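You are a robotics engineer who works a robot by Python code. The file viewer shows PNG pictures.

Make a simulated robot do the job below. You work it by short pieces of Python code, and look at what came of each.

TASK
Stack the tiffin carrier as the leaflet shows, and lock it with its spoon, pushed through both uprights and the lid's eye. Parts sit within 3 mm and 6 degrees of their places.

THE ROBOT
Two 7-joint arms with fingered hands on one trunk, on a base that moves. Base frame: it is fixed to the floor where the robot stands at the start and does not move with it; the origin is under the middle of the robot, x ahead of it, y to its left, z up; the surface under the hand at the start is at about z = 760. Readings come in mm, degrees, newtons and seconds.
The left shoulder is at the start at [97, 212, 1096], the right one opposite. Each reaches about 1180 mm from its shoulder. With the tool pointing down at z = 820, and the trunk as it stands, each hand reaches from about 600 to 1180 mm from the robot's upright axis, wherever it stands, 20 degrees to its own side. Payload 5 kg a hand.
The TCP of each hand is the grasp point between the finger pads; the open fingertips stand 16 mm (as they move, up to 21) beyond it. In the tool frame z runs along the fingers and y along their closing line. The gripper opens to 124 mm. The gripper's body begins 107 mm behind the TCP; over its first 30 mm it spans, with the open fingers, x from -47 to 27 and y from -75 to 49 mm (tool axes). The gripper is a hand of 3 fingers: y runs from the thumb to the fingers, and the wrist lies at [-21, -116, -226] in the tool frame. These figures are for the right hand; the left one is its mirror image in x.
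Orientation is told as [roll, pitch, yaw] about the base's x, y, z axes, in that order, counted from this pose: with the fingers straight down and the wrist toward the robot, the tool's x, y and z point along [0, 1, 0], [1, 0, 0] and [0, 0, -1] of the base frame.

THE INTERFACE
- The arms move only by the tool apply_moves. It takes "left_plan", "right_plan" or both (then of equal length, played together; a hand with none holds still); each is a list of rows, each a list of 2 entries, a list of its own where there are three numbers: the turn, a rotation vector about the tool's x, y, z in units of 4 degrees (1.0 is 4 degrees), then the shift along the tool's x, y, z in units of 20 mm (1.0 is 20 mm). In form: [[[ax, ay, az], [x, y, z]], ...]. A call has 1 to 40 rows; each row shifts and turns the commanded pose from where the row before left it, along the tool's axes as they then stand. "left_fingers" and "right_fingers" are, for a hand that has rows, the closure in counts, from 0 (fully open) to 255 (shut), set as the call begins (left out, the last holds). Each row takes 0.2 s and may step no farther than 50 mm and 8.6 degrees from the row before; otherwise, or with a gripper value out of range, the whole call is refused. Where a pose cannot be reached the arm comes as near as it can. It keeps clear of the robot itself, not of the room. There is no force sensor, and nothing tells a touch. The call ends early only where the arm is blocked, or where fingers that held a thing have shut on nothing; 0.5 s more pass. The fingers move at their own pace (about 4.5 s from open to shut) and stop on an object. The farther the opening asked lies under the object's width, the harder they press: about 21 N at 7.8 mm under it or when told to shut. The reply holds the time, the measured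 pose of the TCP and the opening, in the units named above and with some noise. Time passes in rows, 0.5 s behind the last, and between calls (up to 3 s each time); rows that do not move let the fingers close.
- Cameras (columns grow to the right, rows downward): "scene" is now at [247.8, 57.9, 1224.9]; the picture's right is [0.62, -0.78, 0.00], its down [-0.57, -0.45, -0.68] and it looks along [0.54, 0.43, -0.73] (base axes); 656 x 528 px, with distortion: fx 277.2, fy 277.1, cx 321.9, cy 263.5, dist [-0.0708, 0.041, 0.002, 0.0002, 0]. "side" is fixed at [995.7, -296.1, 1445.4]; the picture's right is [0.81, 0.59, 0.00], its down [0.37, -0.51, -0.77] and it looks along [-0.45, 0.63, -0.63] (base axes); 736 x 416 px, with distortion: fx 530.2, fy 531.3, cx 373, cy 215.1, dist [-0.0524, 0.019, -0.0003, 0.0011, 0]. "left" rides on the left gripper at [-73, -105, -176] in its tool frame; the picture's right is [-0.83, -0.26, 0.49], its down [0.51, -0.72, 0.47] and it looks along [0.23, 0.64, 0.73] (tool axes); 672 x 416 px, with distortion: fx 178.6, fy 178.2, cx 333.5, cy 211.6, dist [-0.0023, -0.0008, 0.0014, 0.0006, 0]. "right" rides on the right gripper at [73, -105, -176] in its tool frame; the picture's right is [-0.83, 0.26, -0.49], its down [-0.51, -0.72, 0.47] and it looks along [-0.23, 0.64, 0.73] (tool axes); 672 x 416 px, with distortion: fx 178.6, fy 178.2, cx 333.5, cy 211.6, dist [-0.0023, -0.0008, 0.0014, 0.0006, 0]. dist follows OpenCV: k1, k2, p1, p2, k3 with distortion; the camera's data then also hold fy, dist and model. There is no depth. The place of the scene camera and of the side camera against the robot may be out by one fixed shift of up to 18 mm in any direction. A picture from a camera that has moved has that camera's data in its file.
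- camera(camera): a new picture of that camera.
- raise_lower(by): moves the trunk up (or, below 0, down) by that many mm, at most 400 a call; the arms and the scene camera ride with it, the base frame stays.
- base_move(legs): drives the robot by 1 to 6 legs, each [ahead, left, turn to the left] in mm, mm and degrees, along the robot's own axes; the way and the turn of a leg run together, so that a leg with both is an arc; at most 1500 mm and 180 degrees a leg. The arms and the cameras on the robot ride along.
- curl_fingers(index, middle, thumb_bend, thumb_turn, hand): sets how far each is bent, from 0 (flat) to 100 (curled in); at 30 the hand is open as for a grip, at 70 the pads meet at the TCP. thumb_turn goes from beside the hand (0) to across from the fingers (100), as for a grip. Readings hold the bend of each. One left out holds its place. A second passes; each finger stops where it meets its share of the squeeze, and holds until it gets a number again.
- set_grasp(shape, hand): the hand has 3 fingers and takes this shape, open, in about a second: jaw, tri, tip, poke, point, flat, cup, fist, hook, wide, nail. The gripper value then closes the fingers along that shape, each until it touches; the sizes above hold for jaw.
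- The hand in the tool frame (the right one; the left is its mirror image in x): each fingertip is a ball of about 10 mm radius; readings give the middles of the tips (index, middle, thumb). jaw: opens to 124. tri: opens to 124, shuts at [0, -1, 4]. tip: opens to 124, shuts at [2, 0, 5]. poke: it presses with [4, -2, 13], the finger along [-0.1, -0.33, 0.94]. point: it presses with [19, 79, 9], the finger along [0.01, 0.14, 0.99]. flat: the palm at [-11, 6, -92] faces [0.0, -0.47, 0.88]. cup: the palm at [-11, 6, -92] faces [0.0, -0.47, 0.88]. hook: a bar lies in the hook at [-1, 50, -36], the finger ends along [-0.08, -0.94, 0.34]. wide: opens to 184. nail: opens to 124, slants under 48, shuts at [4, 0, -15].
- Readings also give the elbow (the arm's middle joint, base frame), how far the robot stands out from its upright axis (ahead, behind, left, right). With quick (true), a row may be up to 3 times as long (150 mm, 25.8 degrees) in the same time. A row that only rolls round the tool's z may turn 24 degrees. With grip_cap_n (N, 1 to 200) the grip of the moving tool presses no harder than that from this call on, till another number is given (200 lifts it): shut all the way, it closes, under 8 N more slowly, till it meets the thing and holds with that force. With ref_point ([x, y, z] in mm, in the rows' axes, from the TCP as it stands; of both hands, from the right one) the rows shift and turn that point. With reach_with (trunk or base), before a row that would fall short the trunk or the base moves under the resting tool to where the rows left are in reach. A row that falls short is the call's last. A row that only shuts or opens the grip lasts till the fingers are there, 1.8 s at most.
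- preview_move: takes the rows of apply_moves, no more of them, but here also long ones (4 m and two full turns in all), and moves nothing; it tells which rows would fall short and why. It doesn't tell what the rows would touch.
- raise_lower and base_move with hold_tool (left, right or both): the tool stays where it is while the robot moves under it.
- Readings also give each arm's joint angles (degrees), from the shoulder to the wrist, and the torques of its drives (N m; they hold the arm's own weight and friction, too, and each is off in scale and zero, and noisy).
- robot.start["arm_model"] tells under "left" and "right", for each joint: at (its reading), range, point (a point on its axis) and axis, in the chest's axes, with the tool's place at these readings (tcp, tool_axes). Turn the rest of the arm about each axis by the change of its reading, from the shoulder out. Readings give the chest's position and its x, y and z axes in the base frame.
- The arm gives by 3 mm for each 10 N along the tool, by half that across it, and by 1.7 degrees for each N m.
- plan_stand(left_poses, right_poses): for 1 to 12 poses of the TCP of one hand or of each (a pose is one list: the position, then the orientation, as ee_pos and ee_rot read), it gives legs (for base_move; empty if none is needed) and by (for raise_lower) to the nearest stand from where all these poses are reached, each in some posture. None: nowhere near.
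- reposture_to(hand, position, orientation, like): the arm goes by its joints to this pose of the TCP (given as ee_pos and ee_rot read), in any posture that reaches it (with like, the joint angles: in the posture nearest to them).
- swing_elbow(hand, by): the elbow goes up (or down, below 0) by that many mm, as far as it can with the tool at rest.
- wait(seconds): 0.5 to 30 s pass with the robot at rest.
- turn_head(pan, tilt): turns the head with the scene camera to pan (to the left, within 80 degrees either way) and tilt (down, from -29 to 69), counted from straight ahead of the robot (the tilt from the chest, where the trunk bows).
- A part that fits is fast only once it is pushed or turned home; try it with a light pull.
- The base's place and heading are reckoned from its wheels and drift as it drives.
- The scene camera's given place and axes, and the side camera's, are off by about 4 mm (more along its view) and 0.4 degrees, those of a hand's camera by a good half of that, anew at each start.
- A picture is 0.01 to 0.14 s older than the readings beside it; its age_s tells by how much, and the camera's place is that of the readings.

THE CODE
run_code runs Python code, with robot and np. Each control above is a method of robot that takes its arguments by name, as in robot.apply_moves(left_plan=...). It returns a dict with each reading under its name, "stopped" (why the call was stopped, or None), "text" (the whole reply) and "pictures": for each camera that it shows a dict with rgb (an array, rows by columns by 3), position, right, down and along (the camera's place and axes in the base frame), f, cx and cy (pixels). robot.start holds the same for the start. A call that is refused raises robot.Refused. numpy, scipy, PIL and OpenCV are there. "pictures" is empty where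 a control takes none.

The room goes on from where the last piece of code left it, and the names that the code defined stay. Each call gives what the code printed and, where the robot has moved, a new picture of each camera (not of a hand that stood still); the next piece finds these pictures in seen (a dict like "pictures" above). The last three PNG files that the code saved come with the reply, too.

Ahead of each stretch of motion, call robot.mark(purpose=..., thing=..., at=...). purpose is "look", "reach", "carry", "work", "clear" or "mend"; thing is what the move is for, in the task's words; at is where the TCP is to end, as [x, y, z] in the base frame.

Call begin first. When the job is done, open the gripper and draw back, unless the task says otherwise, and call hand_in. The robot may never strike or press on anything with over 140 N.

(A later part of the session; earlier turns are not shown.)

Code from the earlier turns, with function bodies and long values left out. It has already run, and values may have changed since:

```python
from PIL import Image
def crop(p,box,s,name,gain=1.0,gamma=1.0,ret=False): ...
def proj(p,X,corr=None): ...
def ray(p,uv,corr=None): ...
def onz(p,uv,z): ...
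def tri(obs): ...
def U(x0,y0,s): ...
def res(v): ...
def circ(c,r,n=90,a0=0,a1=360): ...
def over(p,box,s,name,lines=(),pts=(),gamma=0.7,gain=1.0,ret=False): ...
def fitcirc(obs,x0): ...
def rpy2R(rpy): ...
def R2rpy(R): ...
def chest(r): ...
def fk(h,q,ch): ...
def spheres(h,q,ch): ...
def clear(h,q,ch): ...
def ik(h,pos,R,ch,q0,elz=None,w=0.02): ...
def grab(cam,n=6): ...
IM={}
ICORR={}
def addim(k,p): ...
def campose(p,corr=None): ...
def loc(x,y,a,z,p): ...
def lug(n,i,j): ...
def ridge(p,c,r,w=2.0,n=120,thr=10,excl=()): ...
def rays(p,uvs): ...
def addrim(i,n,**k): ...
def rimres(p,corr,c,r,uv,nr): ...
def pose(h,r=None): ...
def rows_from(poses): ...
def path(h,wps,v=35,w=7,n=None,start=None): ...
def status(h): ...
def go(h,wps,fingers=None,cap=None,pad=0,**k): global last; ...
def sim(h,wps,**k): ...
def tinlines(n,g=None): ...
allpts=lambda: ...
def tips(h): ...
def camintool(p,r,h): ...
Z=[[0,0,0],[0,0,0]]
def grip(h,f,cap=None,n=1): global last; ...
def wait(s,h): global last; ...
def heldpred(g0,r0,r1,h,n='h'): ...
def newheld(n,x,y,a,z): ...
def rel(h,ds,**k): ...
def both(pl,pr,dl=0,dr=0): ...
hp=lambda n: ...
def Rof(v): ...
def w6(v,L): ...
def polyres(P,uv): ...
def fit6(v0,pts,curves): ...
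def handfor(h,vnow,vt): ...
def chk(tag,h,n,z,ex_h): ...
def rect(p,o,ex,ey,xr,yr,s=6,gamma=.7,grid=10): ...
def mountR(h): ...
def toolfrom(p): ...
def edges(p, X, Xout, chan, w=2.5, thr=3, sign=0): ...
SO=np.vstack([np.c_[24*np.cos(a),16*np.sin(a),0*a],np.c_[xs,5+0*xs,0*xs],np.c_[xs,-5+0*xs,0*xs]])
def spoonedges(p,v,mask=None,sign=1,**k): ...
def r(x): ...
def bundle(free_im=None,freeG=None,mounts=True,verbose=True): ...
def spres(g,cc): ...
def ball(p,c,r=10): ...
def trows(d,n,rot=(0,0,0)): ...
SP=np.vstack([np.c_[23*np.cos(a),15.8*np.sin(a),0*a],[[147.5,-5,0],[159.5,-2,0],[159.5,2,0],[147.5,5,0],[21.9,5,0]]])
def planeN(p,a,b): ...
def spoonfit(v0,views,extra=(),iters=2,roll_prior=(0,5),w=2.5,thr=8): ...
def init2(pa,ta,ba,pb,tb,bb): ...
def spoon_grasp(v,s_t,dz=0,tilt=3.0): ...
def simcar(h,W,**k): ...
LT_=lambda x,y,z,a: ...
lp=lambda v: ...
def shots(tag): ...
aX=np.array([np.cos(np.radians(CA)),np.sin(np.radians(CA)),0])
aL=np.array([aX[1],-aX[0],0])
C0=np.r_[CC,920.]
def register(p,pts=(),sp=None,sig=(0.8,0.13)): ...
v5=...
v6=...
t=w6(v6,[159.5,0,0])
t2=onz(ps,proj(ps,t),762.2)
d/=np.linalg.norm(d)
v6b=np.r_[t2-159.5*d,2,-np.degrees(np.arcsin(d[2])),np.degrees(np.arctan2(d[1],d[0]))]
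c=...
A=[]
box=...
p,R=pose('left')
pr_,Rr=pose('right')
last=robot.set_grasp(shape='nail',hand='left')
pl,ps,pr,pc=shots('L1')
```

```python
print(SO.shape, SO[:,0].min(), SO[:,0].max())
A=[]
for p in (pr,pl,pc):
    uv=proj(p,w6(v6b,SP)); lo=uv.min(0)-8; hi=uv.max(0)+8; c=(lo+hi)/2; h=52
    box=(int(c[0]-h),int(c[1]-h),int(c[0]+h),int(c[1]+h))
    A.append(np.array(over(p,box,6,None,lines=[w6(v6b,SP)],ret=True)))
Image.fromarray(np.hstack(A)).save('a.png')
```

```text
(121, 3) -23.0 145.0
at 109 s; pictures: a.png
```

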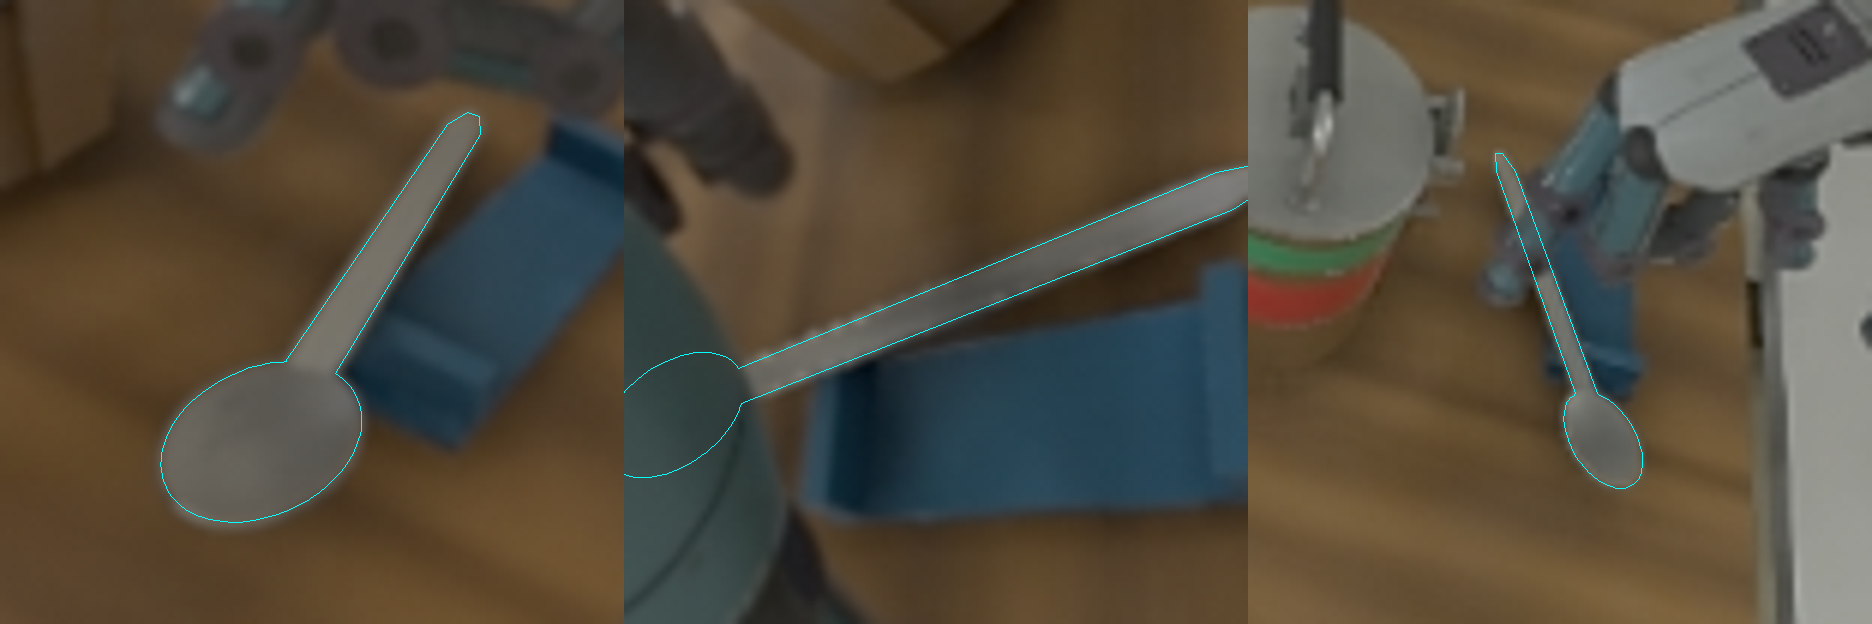

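```python
allm=np.ones(len(SO),bool)
v7=spoonfit(v6b,[(pr,allm,1),(pl,SO[:,0]>28,1),(IM['L0s'],(SO[:,0]<20)|(SO[:,0]>90),1),(pc,SO[:,0]<40,1)],extra=[(IM['L0s'],[159.5,0,0],proj(IM['L0s'],w6(v6b,[159.5,0,0])),0.5)])
g=w6(v7,[67,0,0]); print(g)
W=[[g[0]-1,g[1],803,11.3,-1,133.5]]
print(simcar('left',W,n=16)[[0,8,-1]].round(1))
robot.mark(purpose='reach',thing='spoon',at=W[0][:3])
go('left',W,fingers=203,cap=20,n=16)
print(last['left_bend'])
pl,ps,pr,pc=shots('L2'); ICORR['L2r']=ICORR['K2r'].copy()
crop(pr,(190,160,300,270),9,'a.png',gamma=.6)
crop(pl,(290,190,430,310),8,'b.png',gamma=.6)
```

```text
spoon [515.11, -24.27, 793.31, 1.21, 11.32, 38.88] sd [0.18, 0.21, 0.3, 0.96, 0.28, 0.18] rms 0.44 [121, 78, 75, 49] tip [636.9  73.9 762. ]
[566.3  17.  780.2]
[[   0.    21.5   82.2    7.3 -108.4   61.8  103.4 -102.8 -170.5 1223.6  136.6]
 [   0.     4.8   82.4   10.3 -108.7   67.4  102.  -100.4 -169.7 1225.2  135.1]
 [   0.    -8.    82.5   13.1 -109.2   72.5  100.4  -98.1 -169.1 1226.5  133.5]]
stopped: None | t 113.0
left [564.5, 18.3, 801.8] [11.4, -1.2, 133.5] w 26.2 [[-5.2, 22.8, -14.4], [12.9, -3.9, -56.3], [-3.0, -24.0, -17.3]] q [82.4, 12.9, -109.3, 72.1, 100.7, -98.1, -169.3] tq [40.5, -2.06, 12.19, -0.81, 0.55, -1.67, 0.55] el [463.1, 288.8, 1223.4] chest [-8.2, -1.0, 1375.0] clear [104.7 262.5]
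[72.0, 93.0, 50.0, 100.0]
at 113 s; pictures: scene, left, side, a.png, b.png
```

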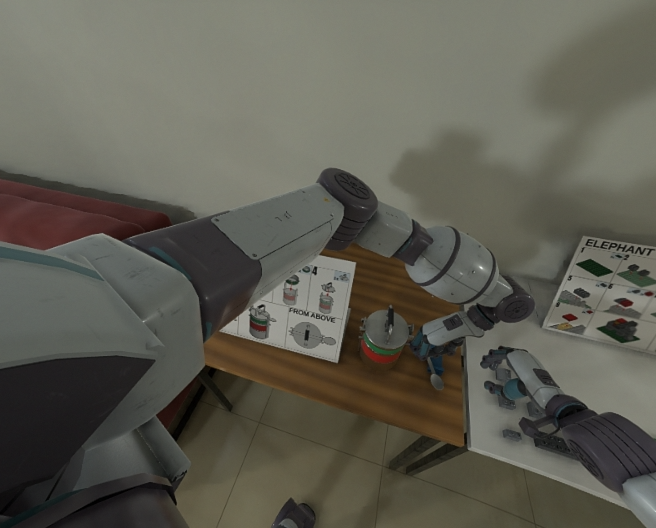

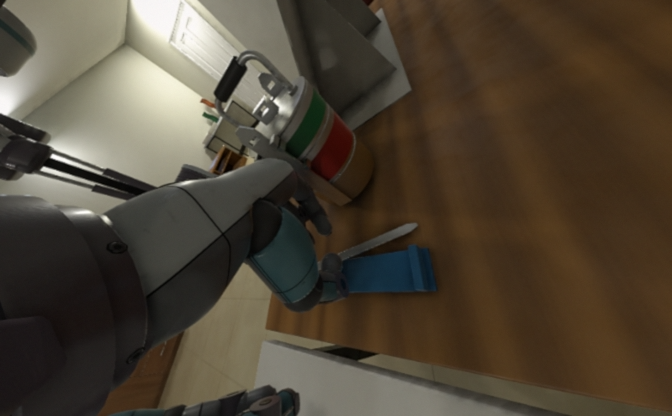

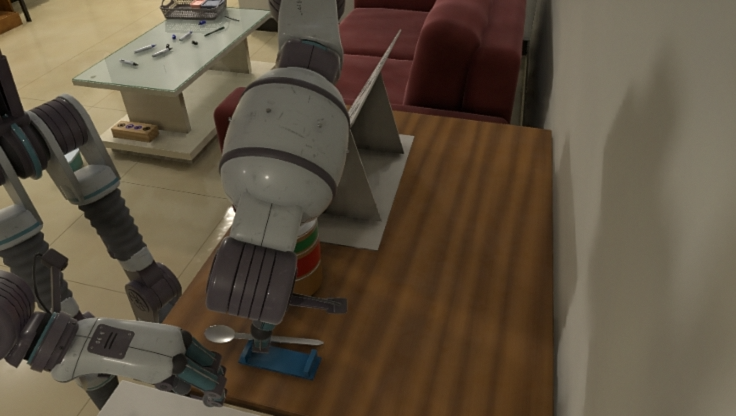

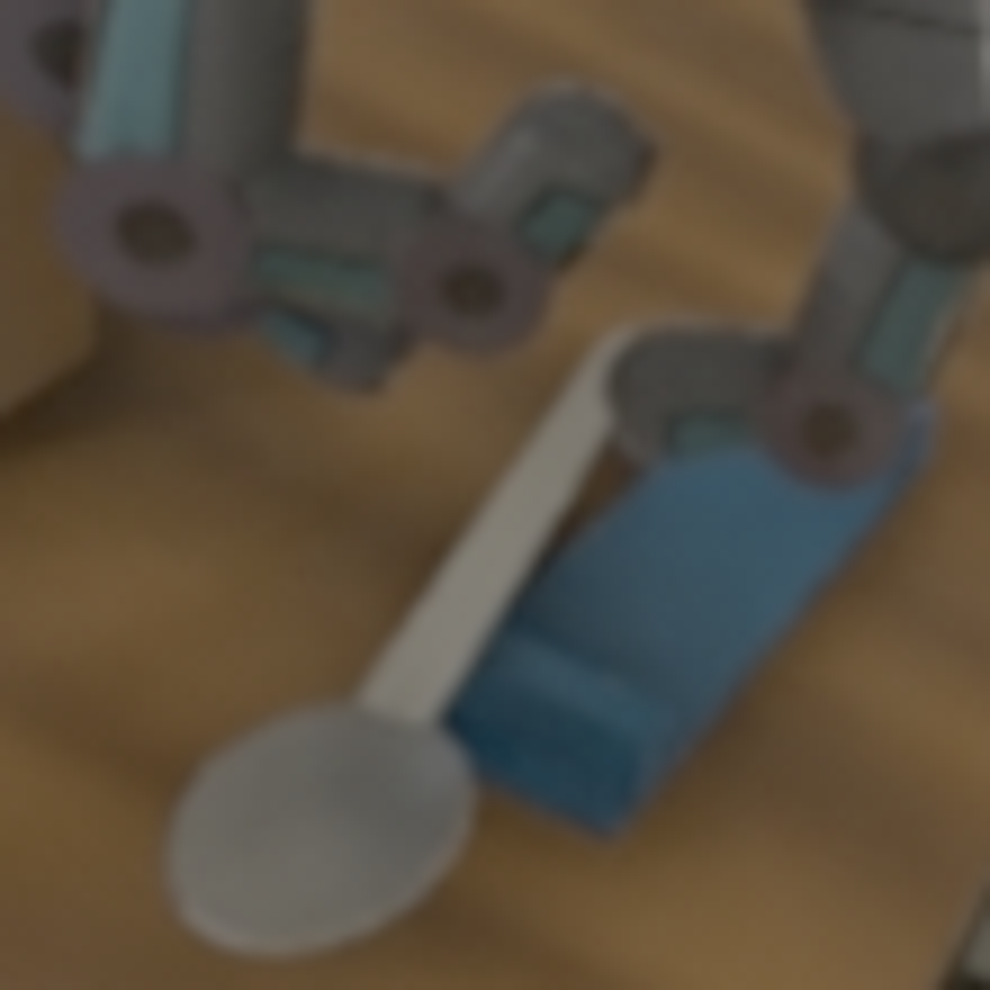

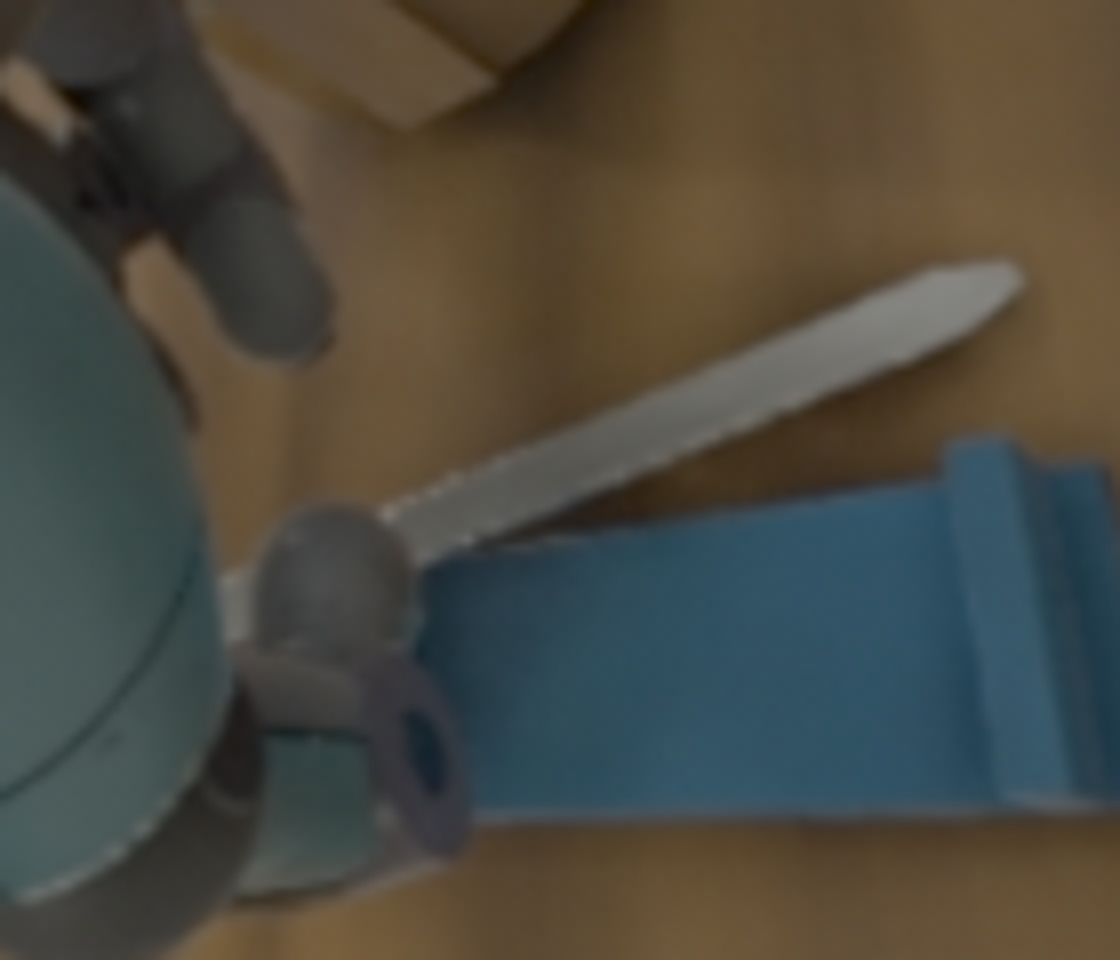

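```python
p,R=pose('left'); T=tips('left'); print(np.round(T,1))
print('tips in spoon frame',[(Rof(v7).T@(t-v7[:3])).round(1) for t in T])
register(pl,pts=[],sp=(v7,SO[:,0]>60))
pt,Rt=toolfrom(pl); print('tool from cam',pt,R2rpy(Rt))
T2=[pt+Rt@np.array(f) for f in last['left_fingertips']]
print('tips in spoon frame (cam)',[(Rof(v7).T@(t-v7[:3])).round(1) for t in T2])
for im in (pr,ps,pc,pl):
    d=T[2]-campose(im)[1]; print(im['name'],np.linalg.norm(d).round(0),(R.T@d/np.linalg.norm(d)).round(2).tolist())
a=over(pr,(205,160,300,230),14,None,lines=[ball(pr,t,r) for t,r in zip(T2,(9.5,9.5,11))],pts=T2,gamma=.55,ret=True); a.save('a.png')
over(pl,(305,200,365,295),11,'b.png',lines=[ball(pl,t,r) for t,r in zip(T2,(9.5,9.5,11))],pts=T2,gamma=.55)
c=proj(ps,T2[2]); A=[np.array(over(ps,(int(c[0]-25),int(c[1]-25),int(c[0]+25),int(c[1]+25)),14,None,lines=[ball(ps,T2[2],11)],gamma=.55,ret=True))]
c=proj(pc,(T2[2]+T2[0])/2); A+=[np.array(over(pc,(int(c[0]-25),int(c[1]-25),int(c[0]+25),int(c[1]+25)),14,None,lines=[ball(pc,t,r) for t,r in zip(T2,(9.5,9.5,11))],gamma=.55,ret=True))]
Image.fromarray(np.hstack(A)).save('c.png')
```

```text
[[554.8  40.1 815.4]
 [566.9  13.6 859.4]
 [585.9   5.  817.7]]
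tips in spoon frame [array([65.6, 26. , 35.1]), array([49.8, -1.4, 77.5]), array([ 67.3, -20.8,  38.7])]
L2l [0.17, 0.38, -0.05, -0.04, 0.02, -0.0] []
tool from cam [564.3  17.3 803.3] [ 11.6  -1.1 133.8]
tips in spoon frame (cam) [array([64.4, 25.4, 36.3]), array([48.9, -2. , 78.8]), array([ 66.3, -21.4,  40.1])]
right 277.0 [-0.89, 0.03, 0.46]
side 807.0 [-0.04, 0.61, 0.79]
scene 847.0 [-0.52, -0.43, 0.74]
left 191.0 [0.37, 0.42, 0.83]
at 113 s; pictures: a.png, b.png, c.png
```

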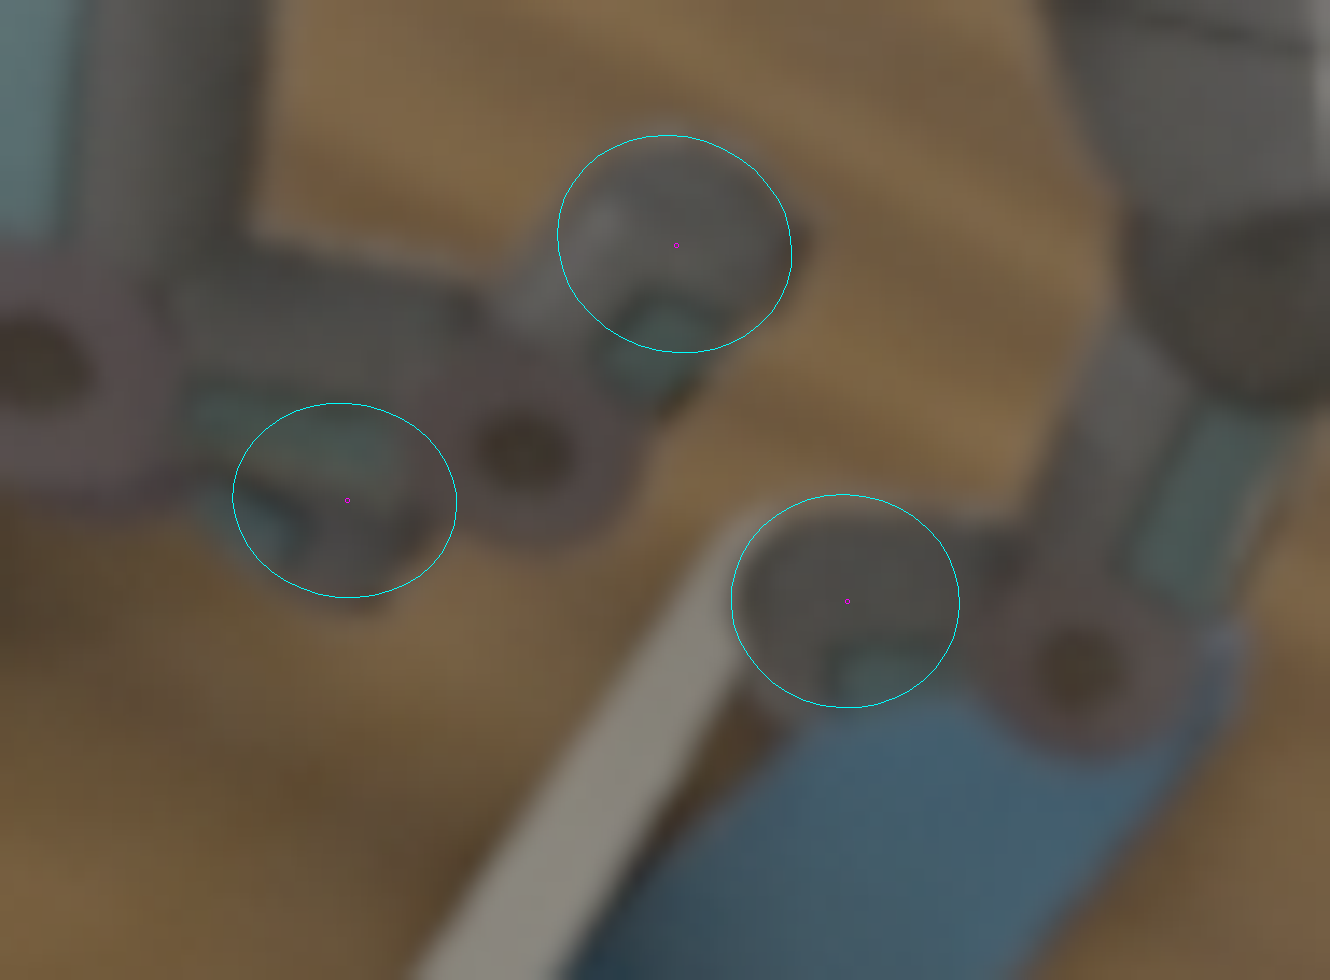

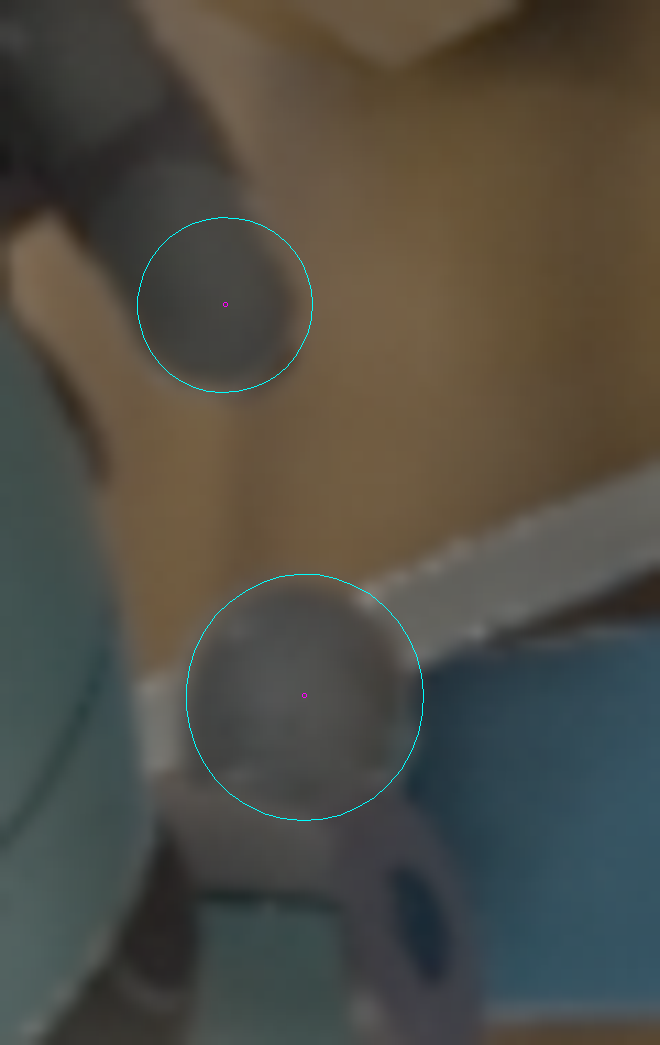

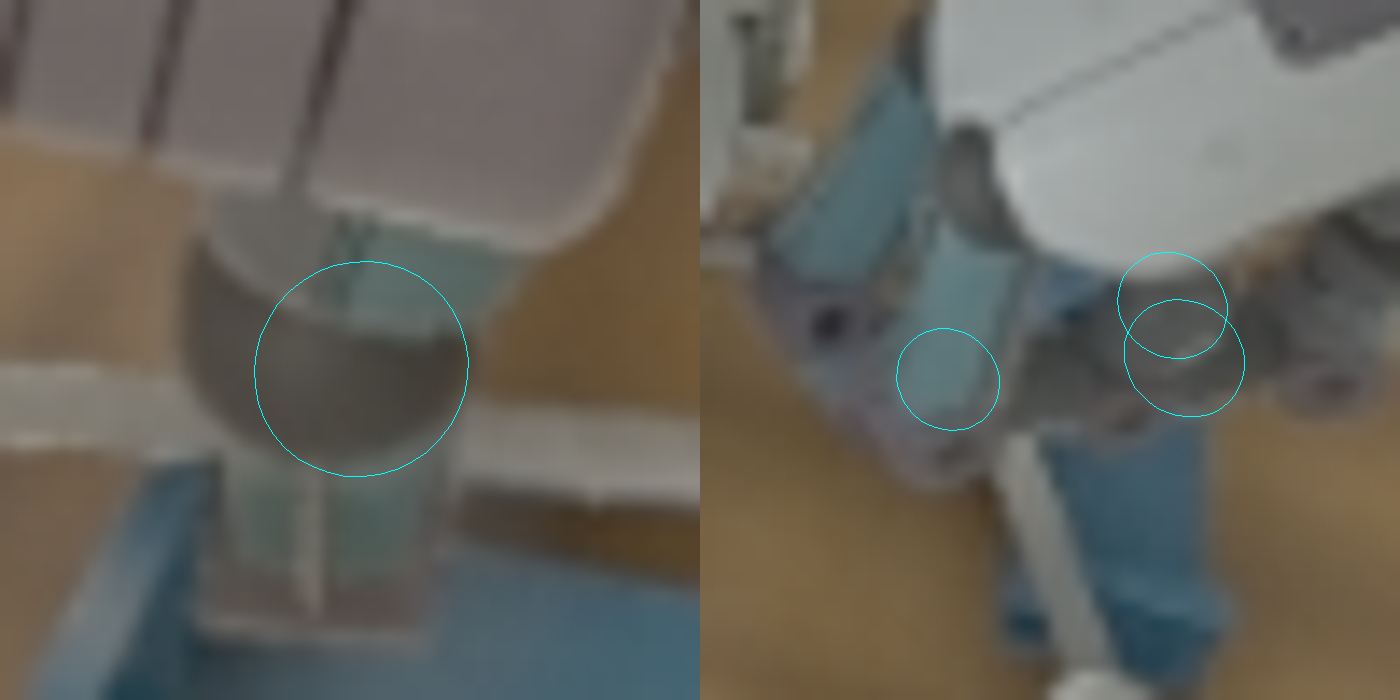

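```python
Rv=Rof(v7); d=Rv@np.array([1.8,-2.0,-27.4]); p,R=pose('left')
robot.mark(purpose='reach',thing='spoon',at=(p+d).tolist())
rel('left',[np.r_[d,0,-1.3,0]],v=8,fingers=212)
pl,ps,pr,pc=shots('L3'); ICORR['L3r']=ICORR['K2r'].copy()
def chk(v,mask=SO[:,0]>85):
    global T2
    T=tips('left'); print('tips in spoon frame',[(Rof(v).T@(t-v[:3])).round(1) for t in T[::2]])
    register(pl,pts=[],sp=(v,mask)); pt,Rt=toolfrom(pl); print('tool from cam',pt,R2rpy(Rt))
    T2=[pt+Rt@np.array(f) for f in last['left_fingertips']]
    print('tips in spoon frame (cam)',[(Rof(v).T@(t-v[:3])).round(1) for t in T2[::2]])
    over(pr,(205,185,290,265),12,'a.png',lines=[ball(pr,t,r) for t,r in zip(T2,(9.3,9.3,10.5))]+[w6(v,SP)],pts=T2,gamma=.55)
    over(pl,(305,205,435,305),10,'b.png',lines=[ball(pl,t,r) for t,r in zip(T2,(9.3,9.3,10.5))]+[w6(v,SP)],pts=T2,gamma=.55)
chk(v7)
```

```text
stopped: None | t 114.5
left [562.8, 14.1, 777.1] [11.6, -2.3, 133.6] w 21.7 [[-5.6, 21.9, -15.2], [13.0, -4.4, -56.8], [-2.8, -20.8, -15.4]] q [80.6, 10.7, -110.7, 68.1, 100.6, -97.6, -170.8] tq [39.26, -2.46, 11.24, -1.72, 0.5, -1.61, 0.52] el [459.4, 268.8, 1210.5] chest [-8.2, -1.1, 1375.0] clear [102.8 265.4]
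tips in spoon frame [array([67. , 22.1, 11.3]), array([ 67.9, -20.6,  11.5])]
L3l [0.16, 0.35, -0.06, -0.03, 0.02, 0.01] []
tool from cam [561.7  13.7 776.3] [ 11.5  -2.3 133.6]
tips in spoon frame (cam) [array([66. , 22.5, 10.3]), array([ 67. , -20.2,  10.5])]
at 114 s; pictures: scene, left, side, a.png, b.png
```

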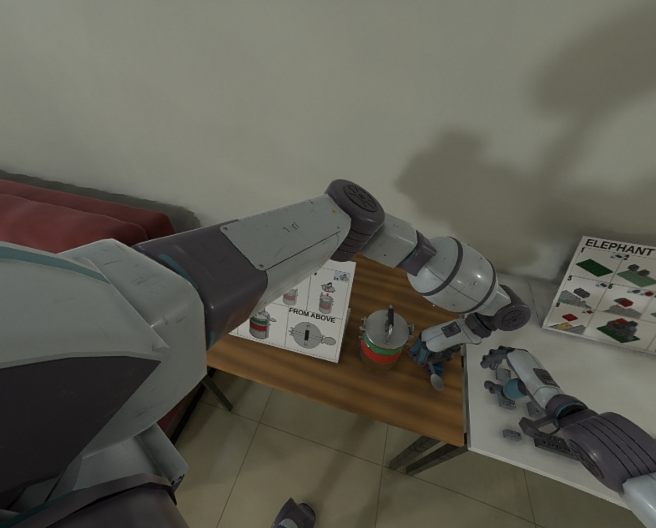

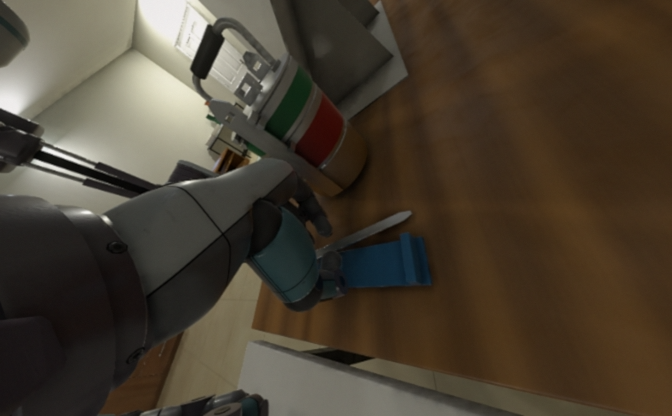

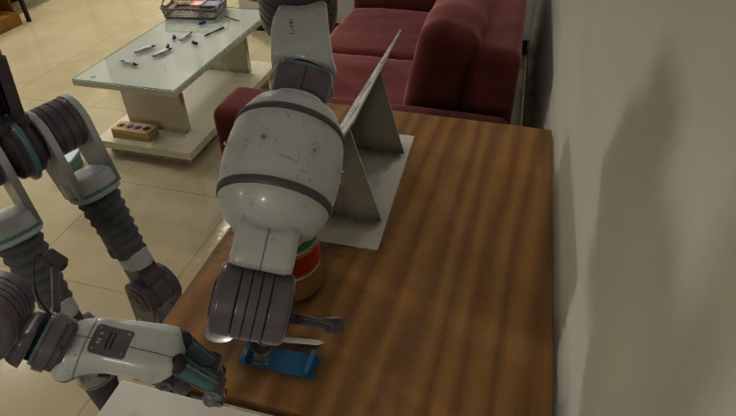

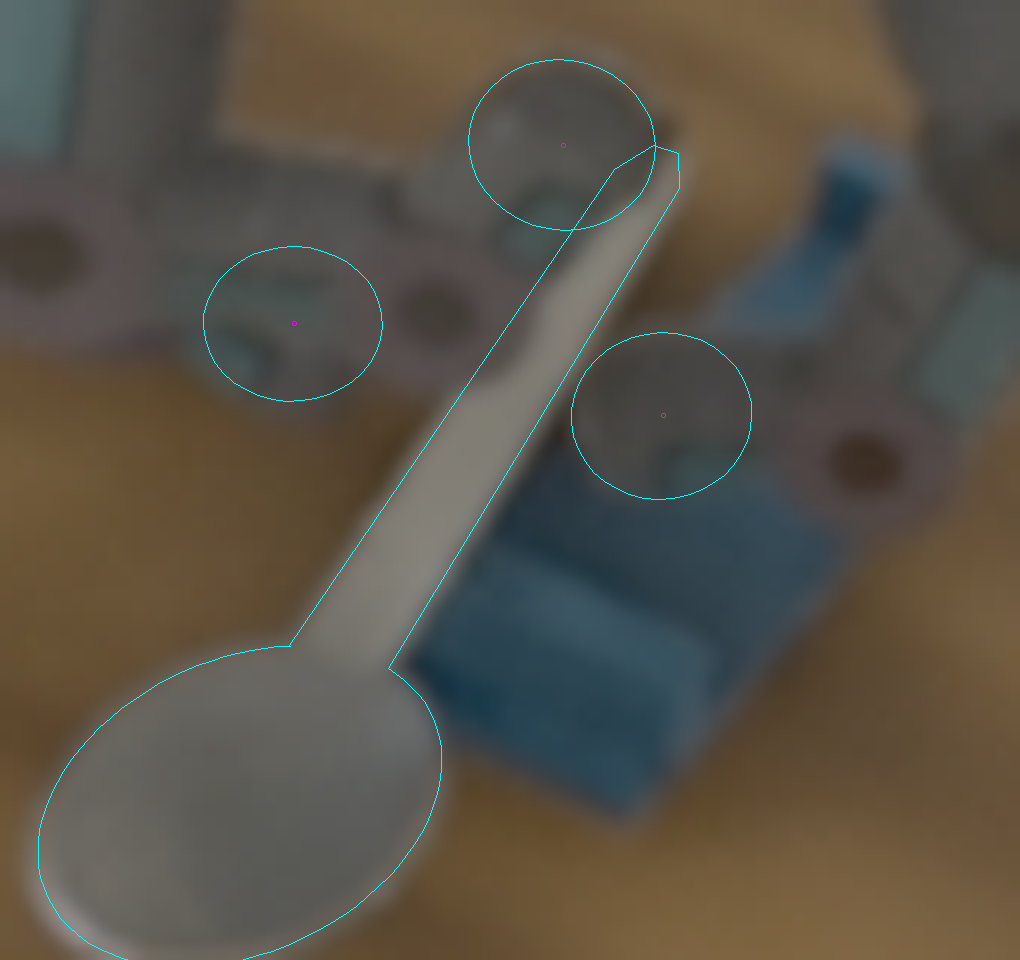

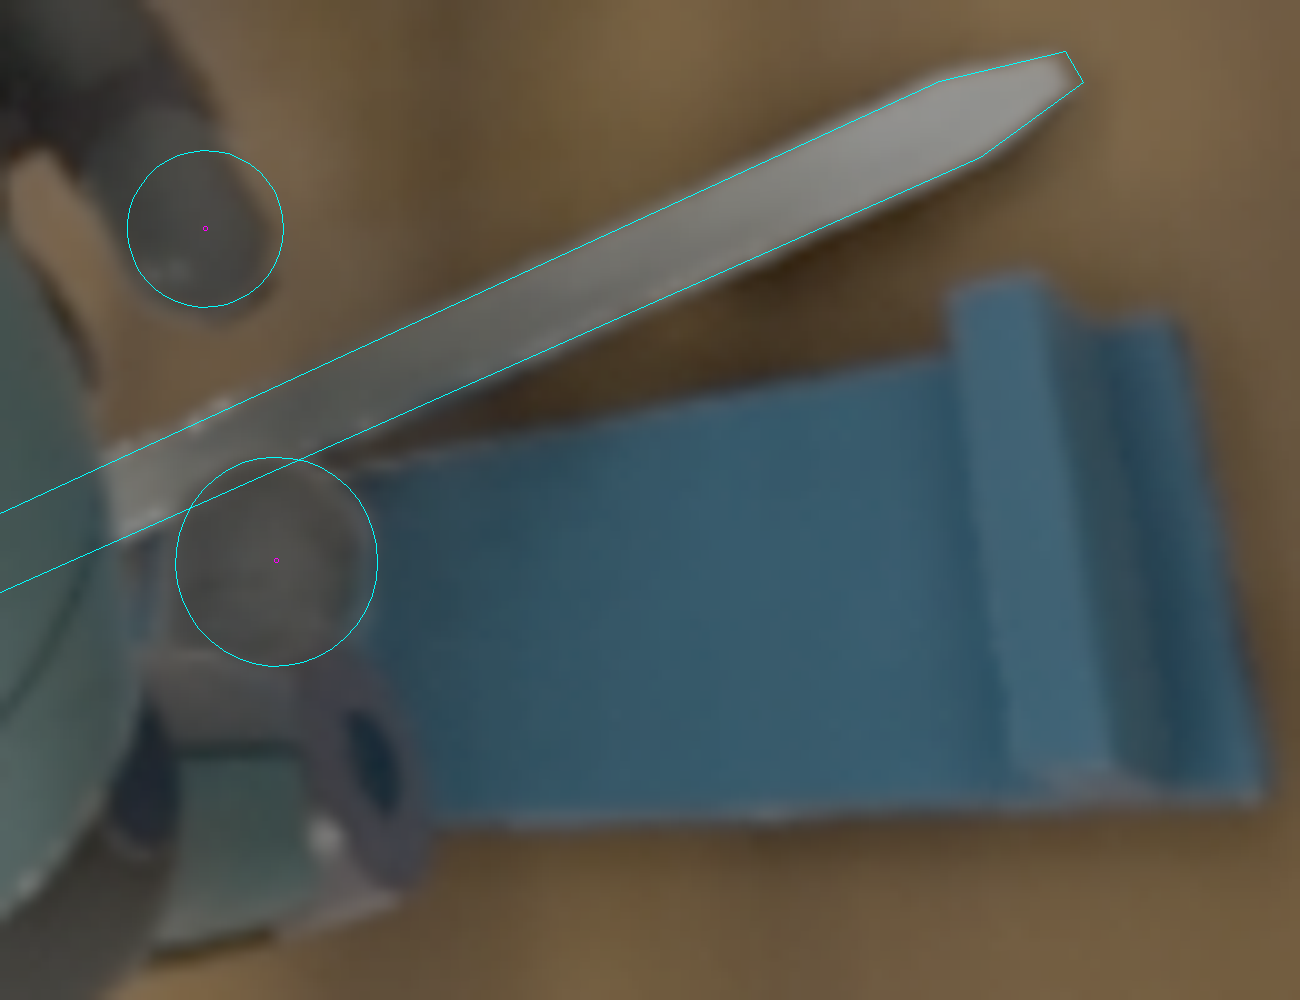

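```python
p,R=pose('left')
robot.mark(purpose='reach',thing='spoon',at=(p+R@np.array([0,-0.5,1.2])).tolist())
last=robot.apply_moves(left_plan=[[[0,0,0],[0,-0.5/20,1.2/20]]]+[Z]*11,left_fingers=255,grip_cap_n=5); status('left'); print(last['left_bend'])
pl,ps,pr,pc=shots('L4'); ICORR['L4r']=ICORR['K2r'].copy()
chk(v7)
```

```text
stopped: None | t 116.9
left [562.6, 12.5, 774.2] [11.6, -2.3, 133.7] w 2.0 [[-6.2, 9.1, -14.7], [13.1, -3.7, -67.9], [-2.9, -15.5, -15.9]] q [80.5, 10.6, -110.6, 67.9, 100.6, -97.6, -170.9] tq [39.27, -3.07, 10.91, -1.63, 0.63, -1.72, 0.42] el [457.6, 269.4, 1209.0] chest [-8.3, -1.0, 1375.0] clear [103.1 265.4]
[75.0, 99.0, 50.0, 100.0]
tips in spoon frame [array([68.1,  8.3,  7.7]), array([ 67. , -16.5,   8.9])]
L4l [-0.52, -1.66, 0.32, 0.12, -0.05, 0.01] []
tool from cam [561.5  14.3 775.7] [ 11.5  -2.3 133.7]
tips in spoon frame (cam) [array([68. , 10.4,  9.2]), array([ 67. , -14.4,  10.4])]
at 117 s; pictures: scene, left, side, a.png, b.png
```

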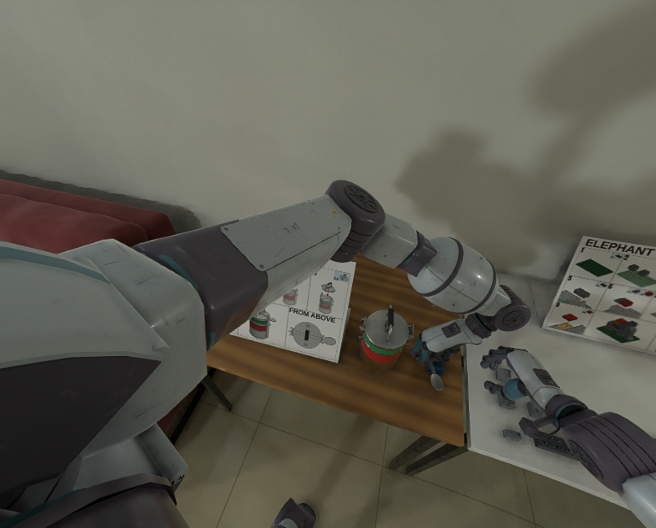

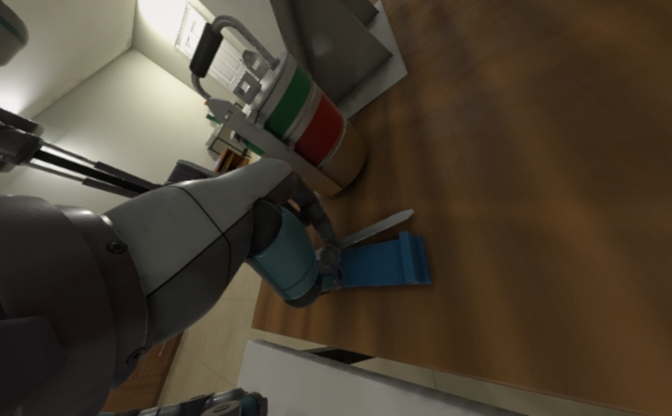

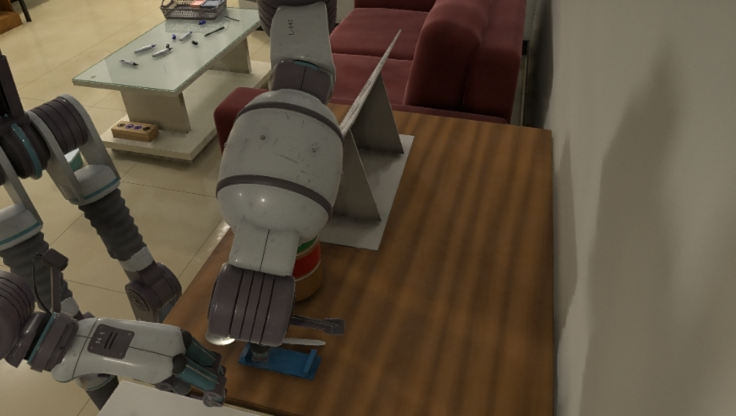

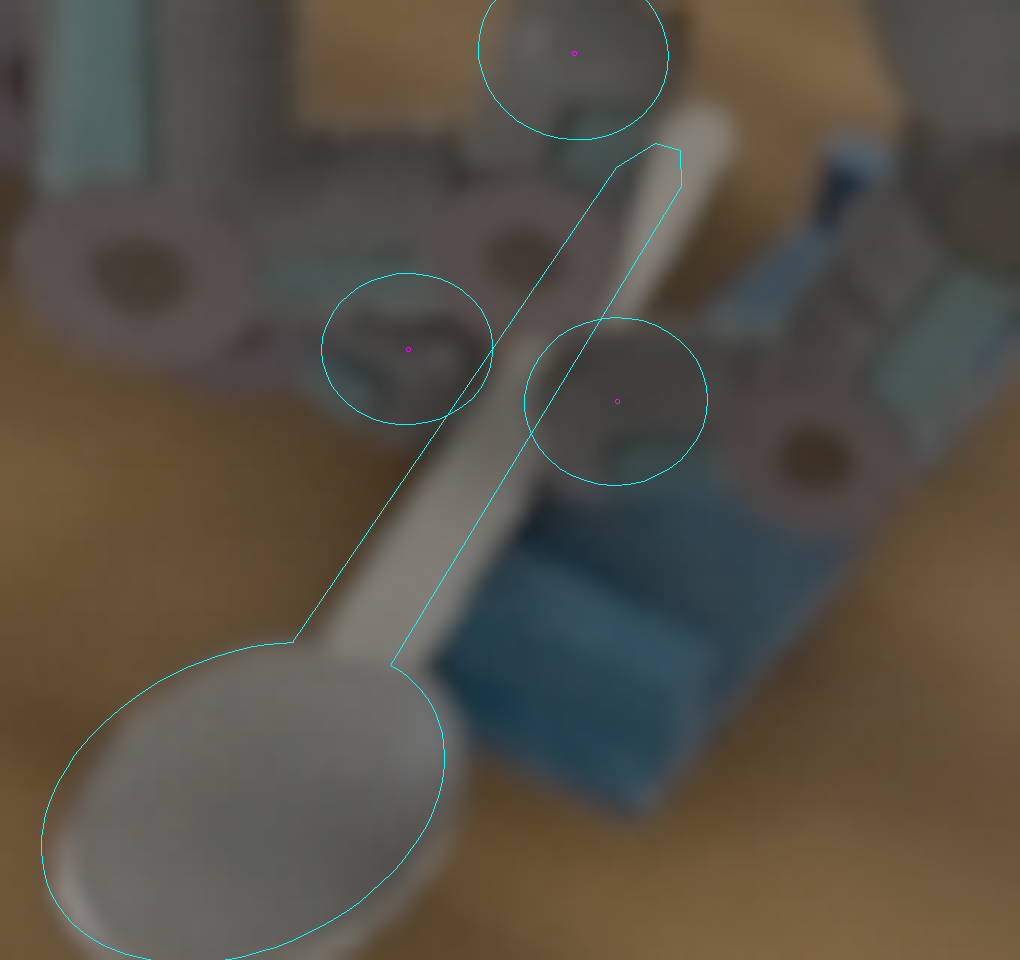

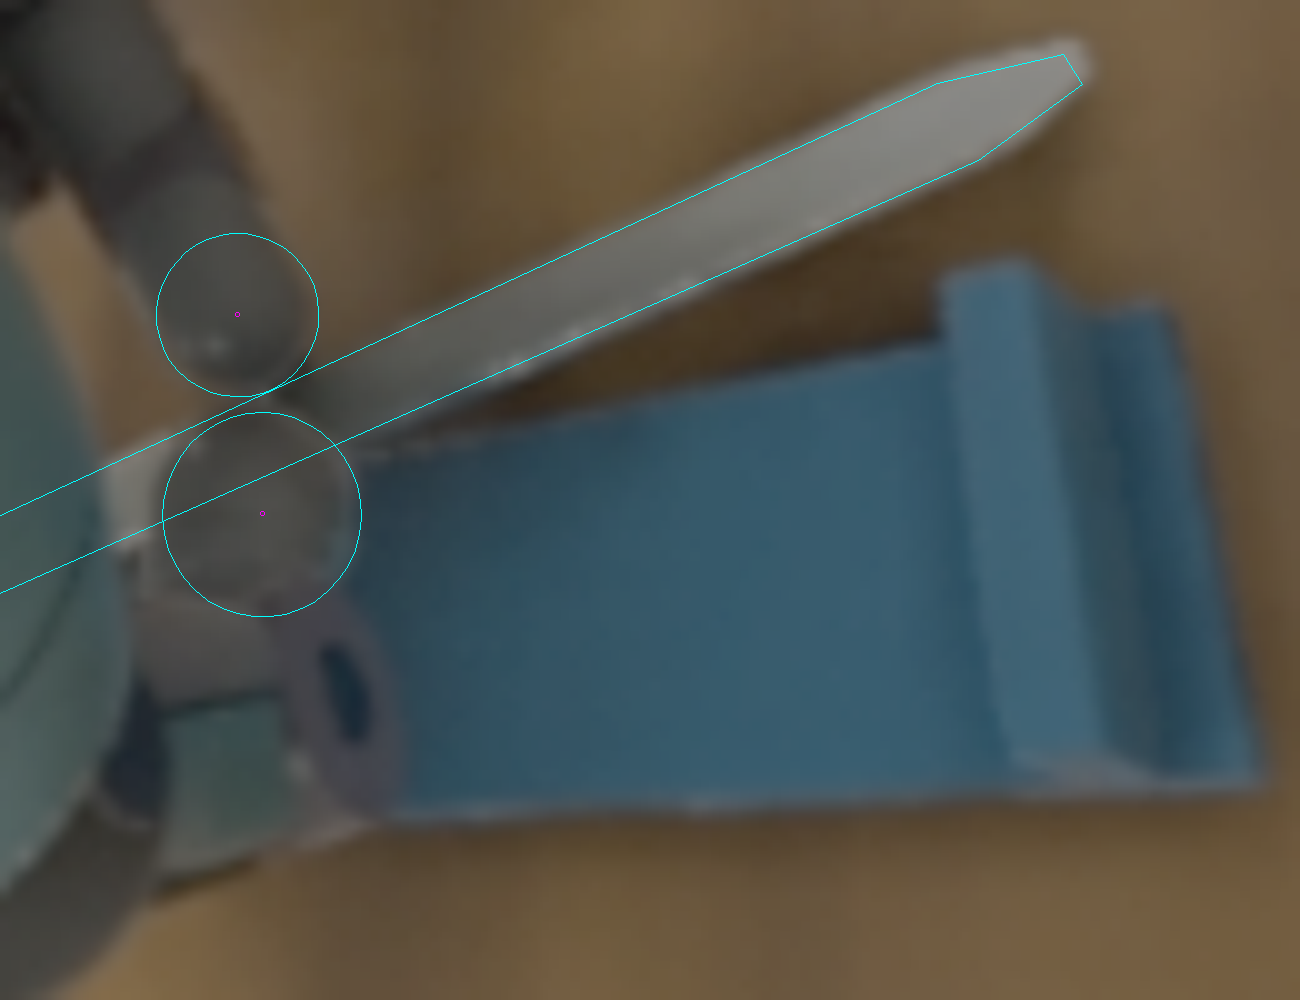

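```python
r=robot.camera(camera='left'); print({k:r[k] for k in r if k in('clock','left_gripper_width','left_fingertips','left_ee_pos')})
ICORR['L4l']=np.zeros(6)
def fitsp(v0,ml=None,mr=None,ms=None,mc=None,extra=(),w=3.5,iters=3,roll=(0,10)):
    V=[(im,m,1) for im,m in ((pl,ml),(pr,mr),(ps,ms),(pc,mc)) if m is not None]
    return spoonfit(v0,V,extra=extra,w=w,iters=iters,roll_prior=roll)
def show(v,name='a.png',ims=None,h=62,s=5,extra=()):
    A=[]
    for p in ims or (pl,pr,ps,pc):
        uv=proj(p,w6(v,SP)); c=(uv.min(0)+uv.max(0))/2
        box=(int(c[0]-h),int(c[1]-h),int(c[0]+h),int(c[1]+h)); box=(box[0],box[1],box[0]+2*h,box[1]+2*h)
        A.append(np.array(over(p,box,s,None,lines=[w6(v,SP)]+list(extra),ret=True)))
    Image.fromarray(np.vstack([np.hstack(A[:2]),np.hstack(A[2:])]) if len(A)==4 else np.hstack(A)).save(name)
v0=v7.copy(); v0[:3]+=Rof(v7)@np.array([0,-2.5,-1.5]); v0[4]-=2
S0=SO[:,0]
v8=fitsp(v0,ml=S0>85,mr=S0<50,ms=S0>112,mc=S0<25)
show(v8,h=75)
```

```text
{}
spoon [516.96, -24.45, 789.61, 3.36, 7.0, 36.7] sd [0.27, 0.33, 0.55, 1.36, 0.58, 0.37] rms 0.35 [40, 57, 22, 41] tip [643.9  70.2 770.2]
at 117 s; pictures: a.png
```

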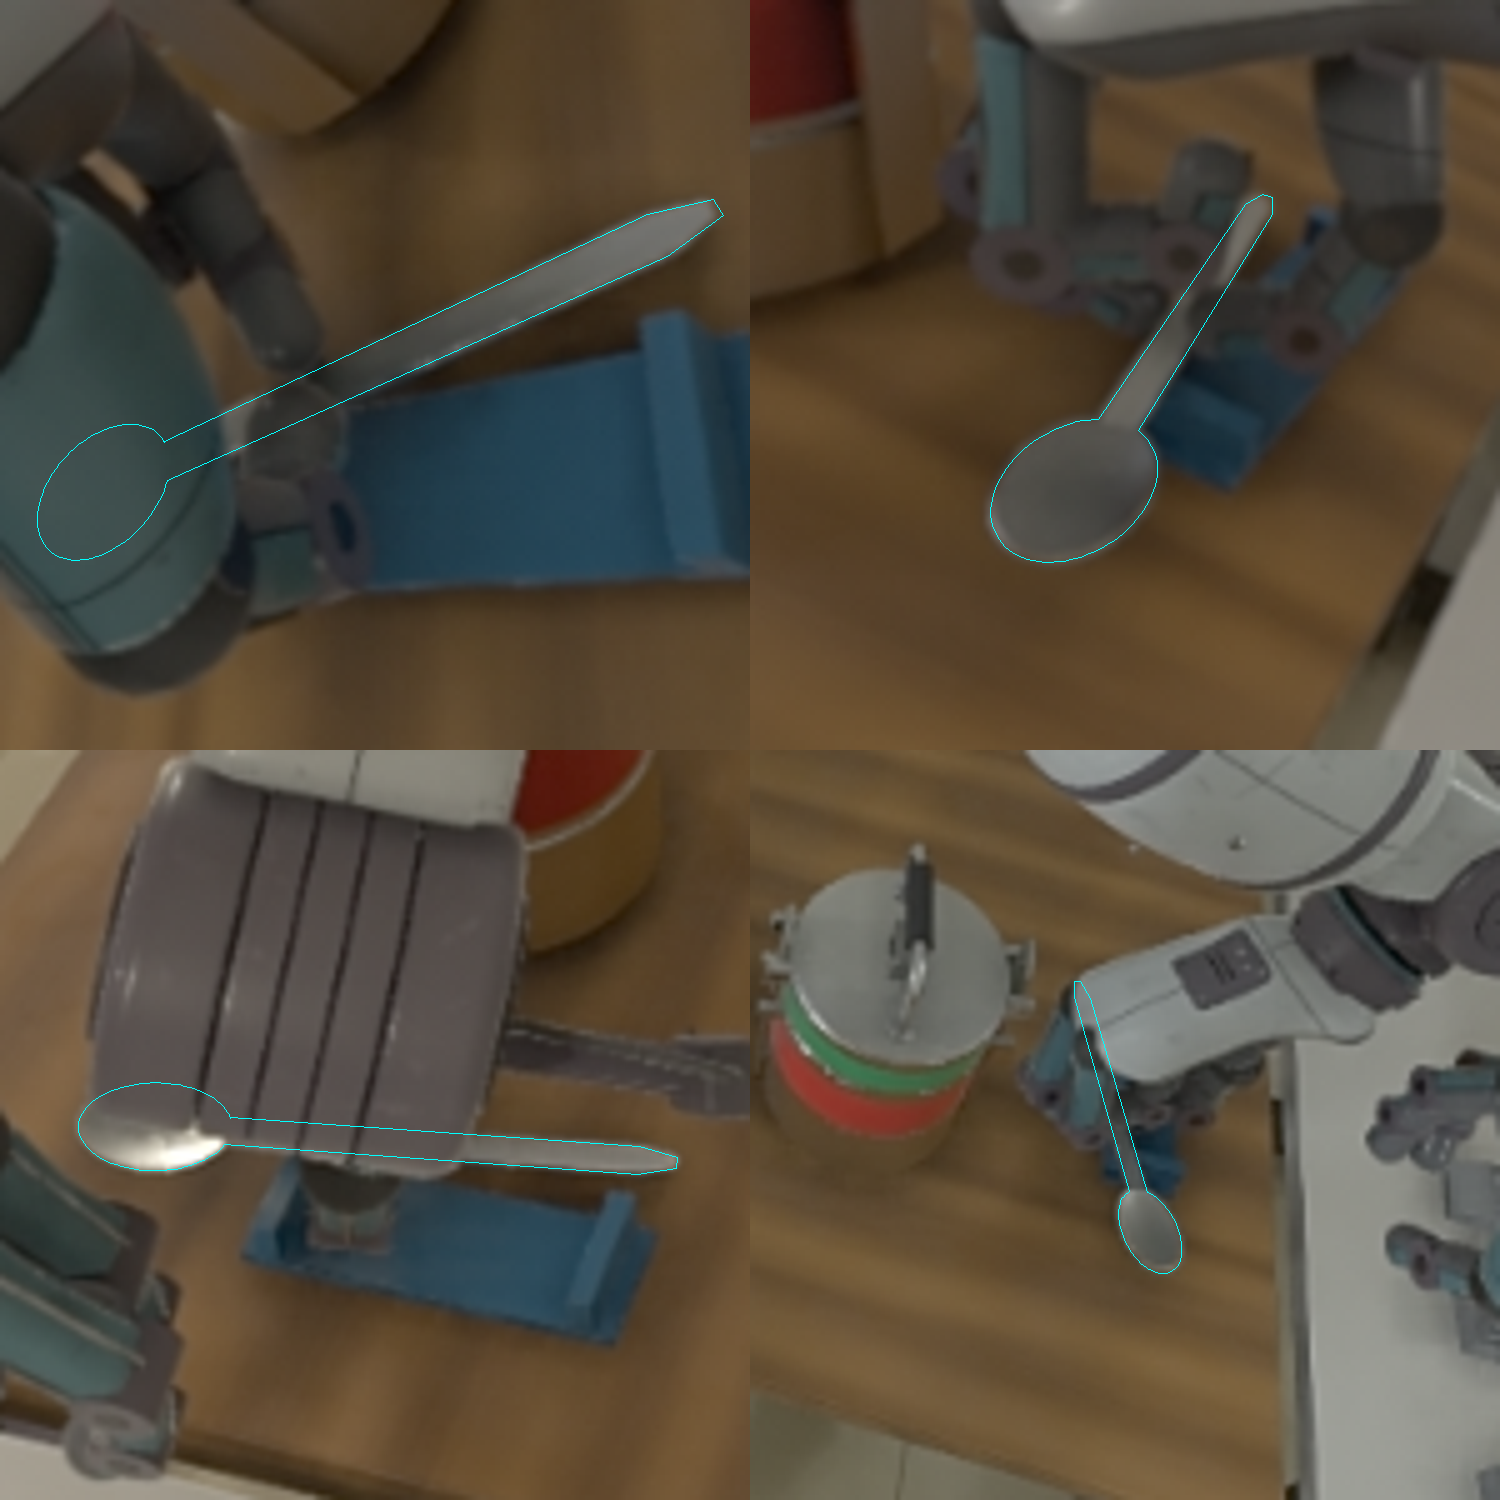

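```python
p,R=pose('left')
robot.mark(purpose='carry',thing='spoon',at=(p+[3,-3,30]).tolist())
rel('left',[[0,0,12],[3,-3,30]],v=8)
pl,ps,pr,pc=shots('L5'); ICORR['L5r']=ICORR['K2r'].copy()
v0=v8.copy(); v0[:3]+=[3,-3,30]
show(v0,h=75)
```

```text
stopped: None | t 118.4
left [566.8, 9.4, 804.2] [11.5, -2.3, 133.7] w 1.4 [[-6.2, 9.1, -14.7], [13.1, -3.7, -67.9], [-2.9, -15.5, -15.9]] q [82.2, 11.5, -109.2, 70.4, 101.3, -99.4, -169.4] tq [40.46, -2.98, 12.06, -1.79, 0.7, -1.78, 0.42] el [461.5, 271.9, 1223.9] chest [-8.3, -1.0, 1375.0] clear [112.7 263.8]
at 118 s; pictures: scene, left, side, a.png
```

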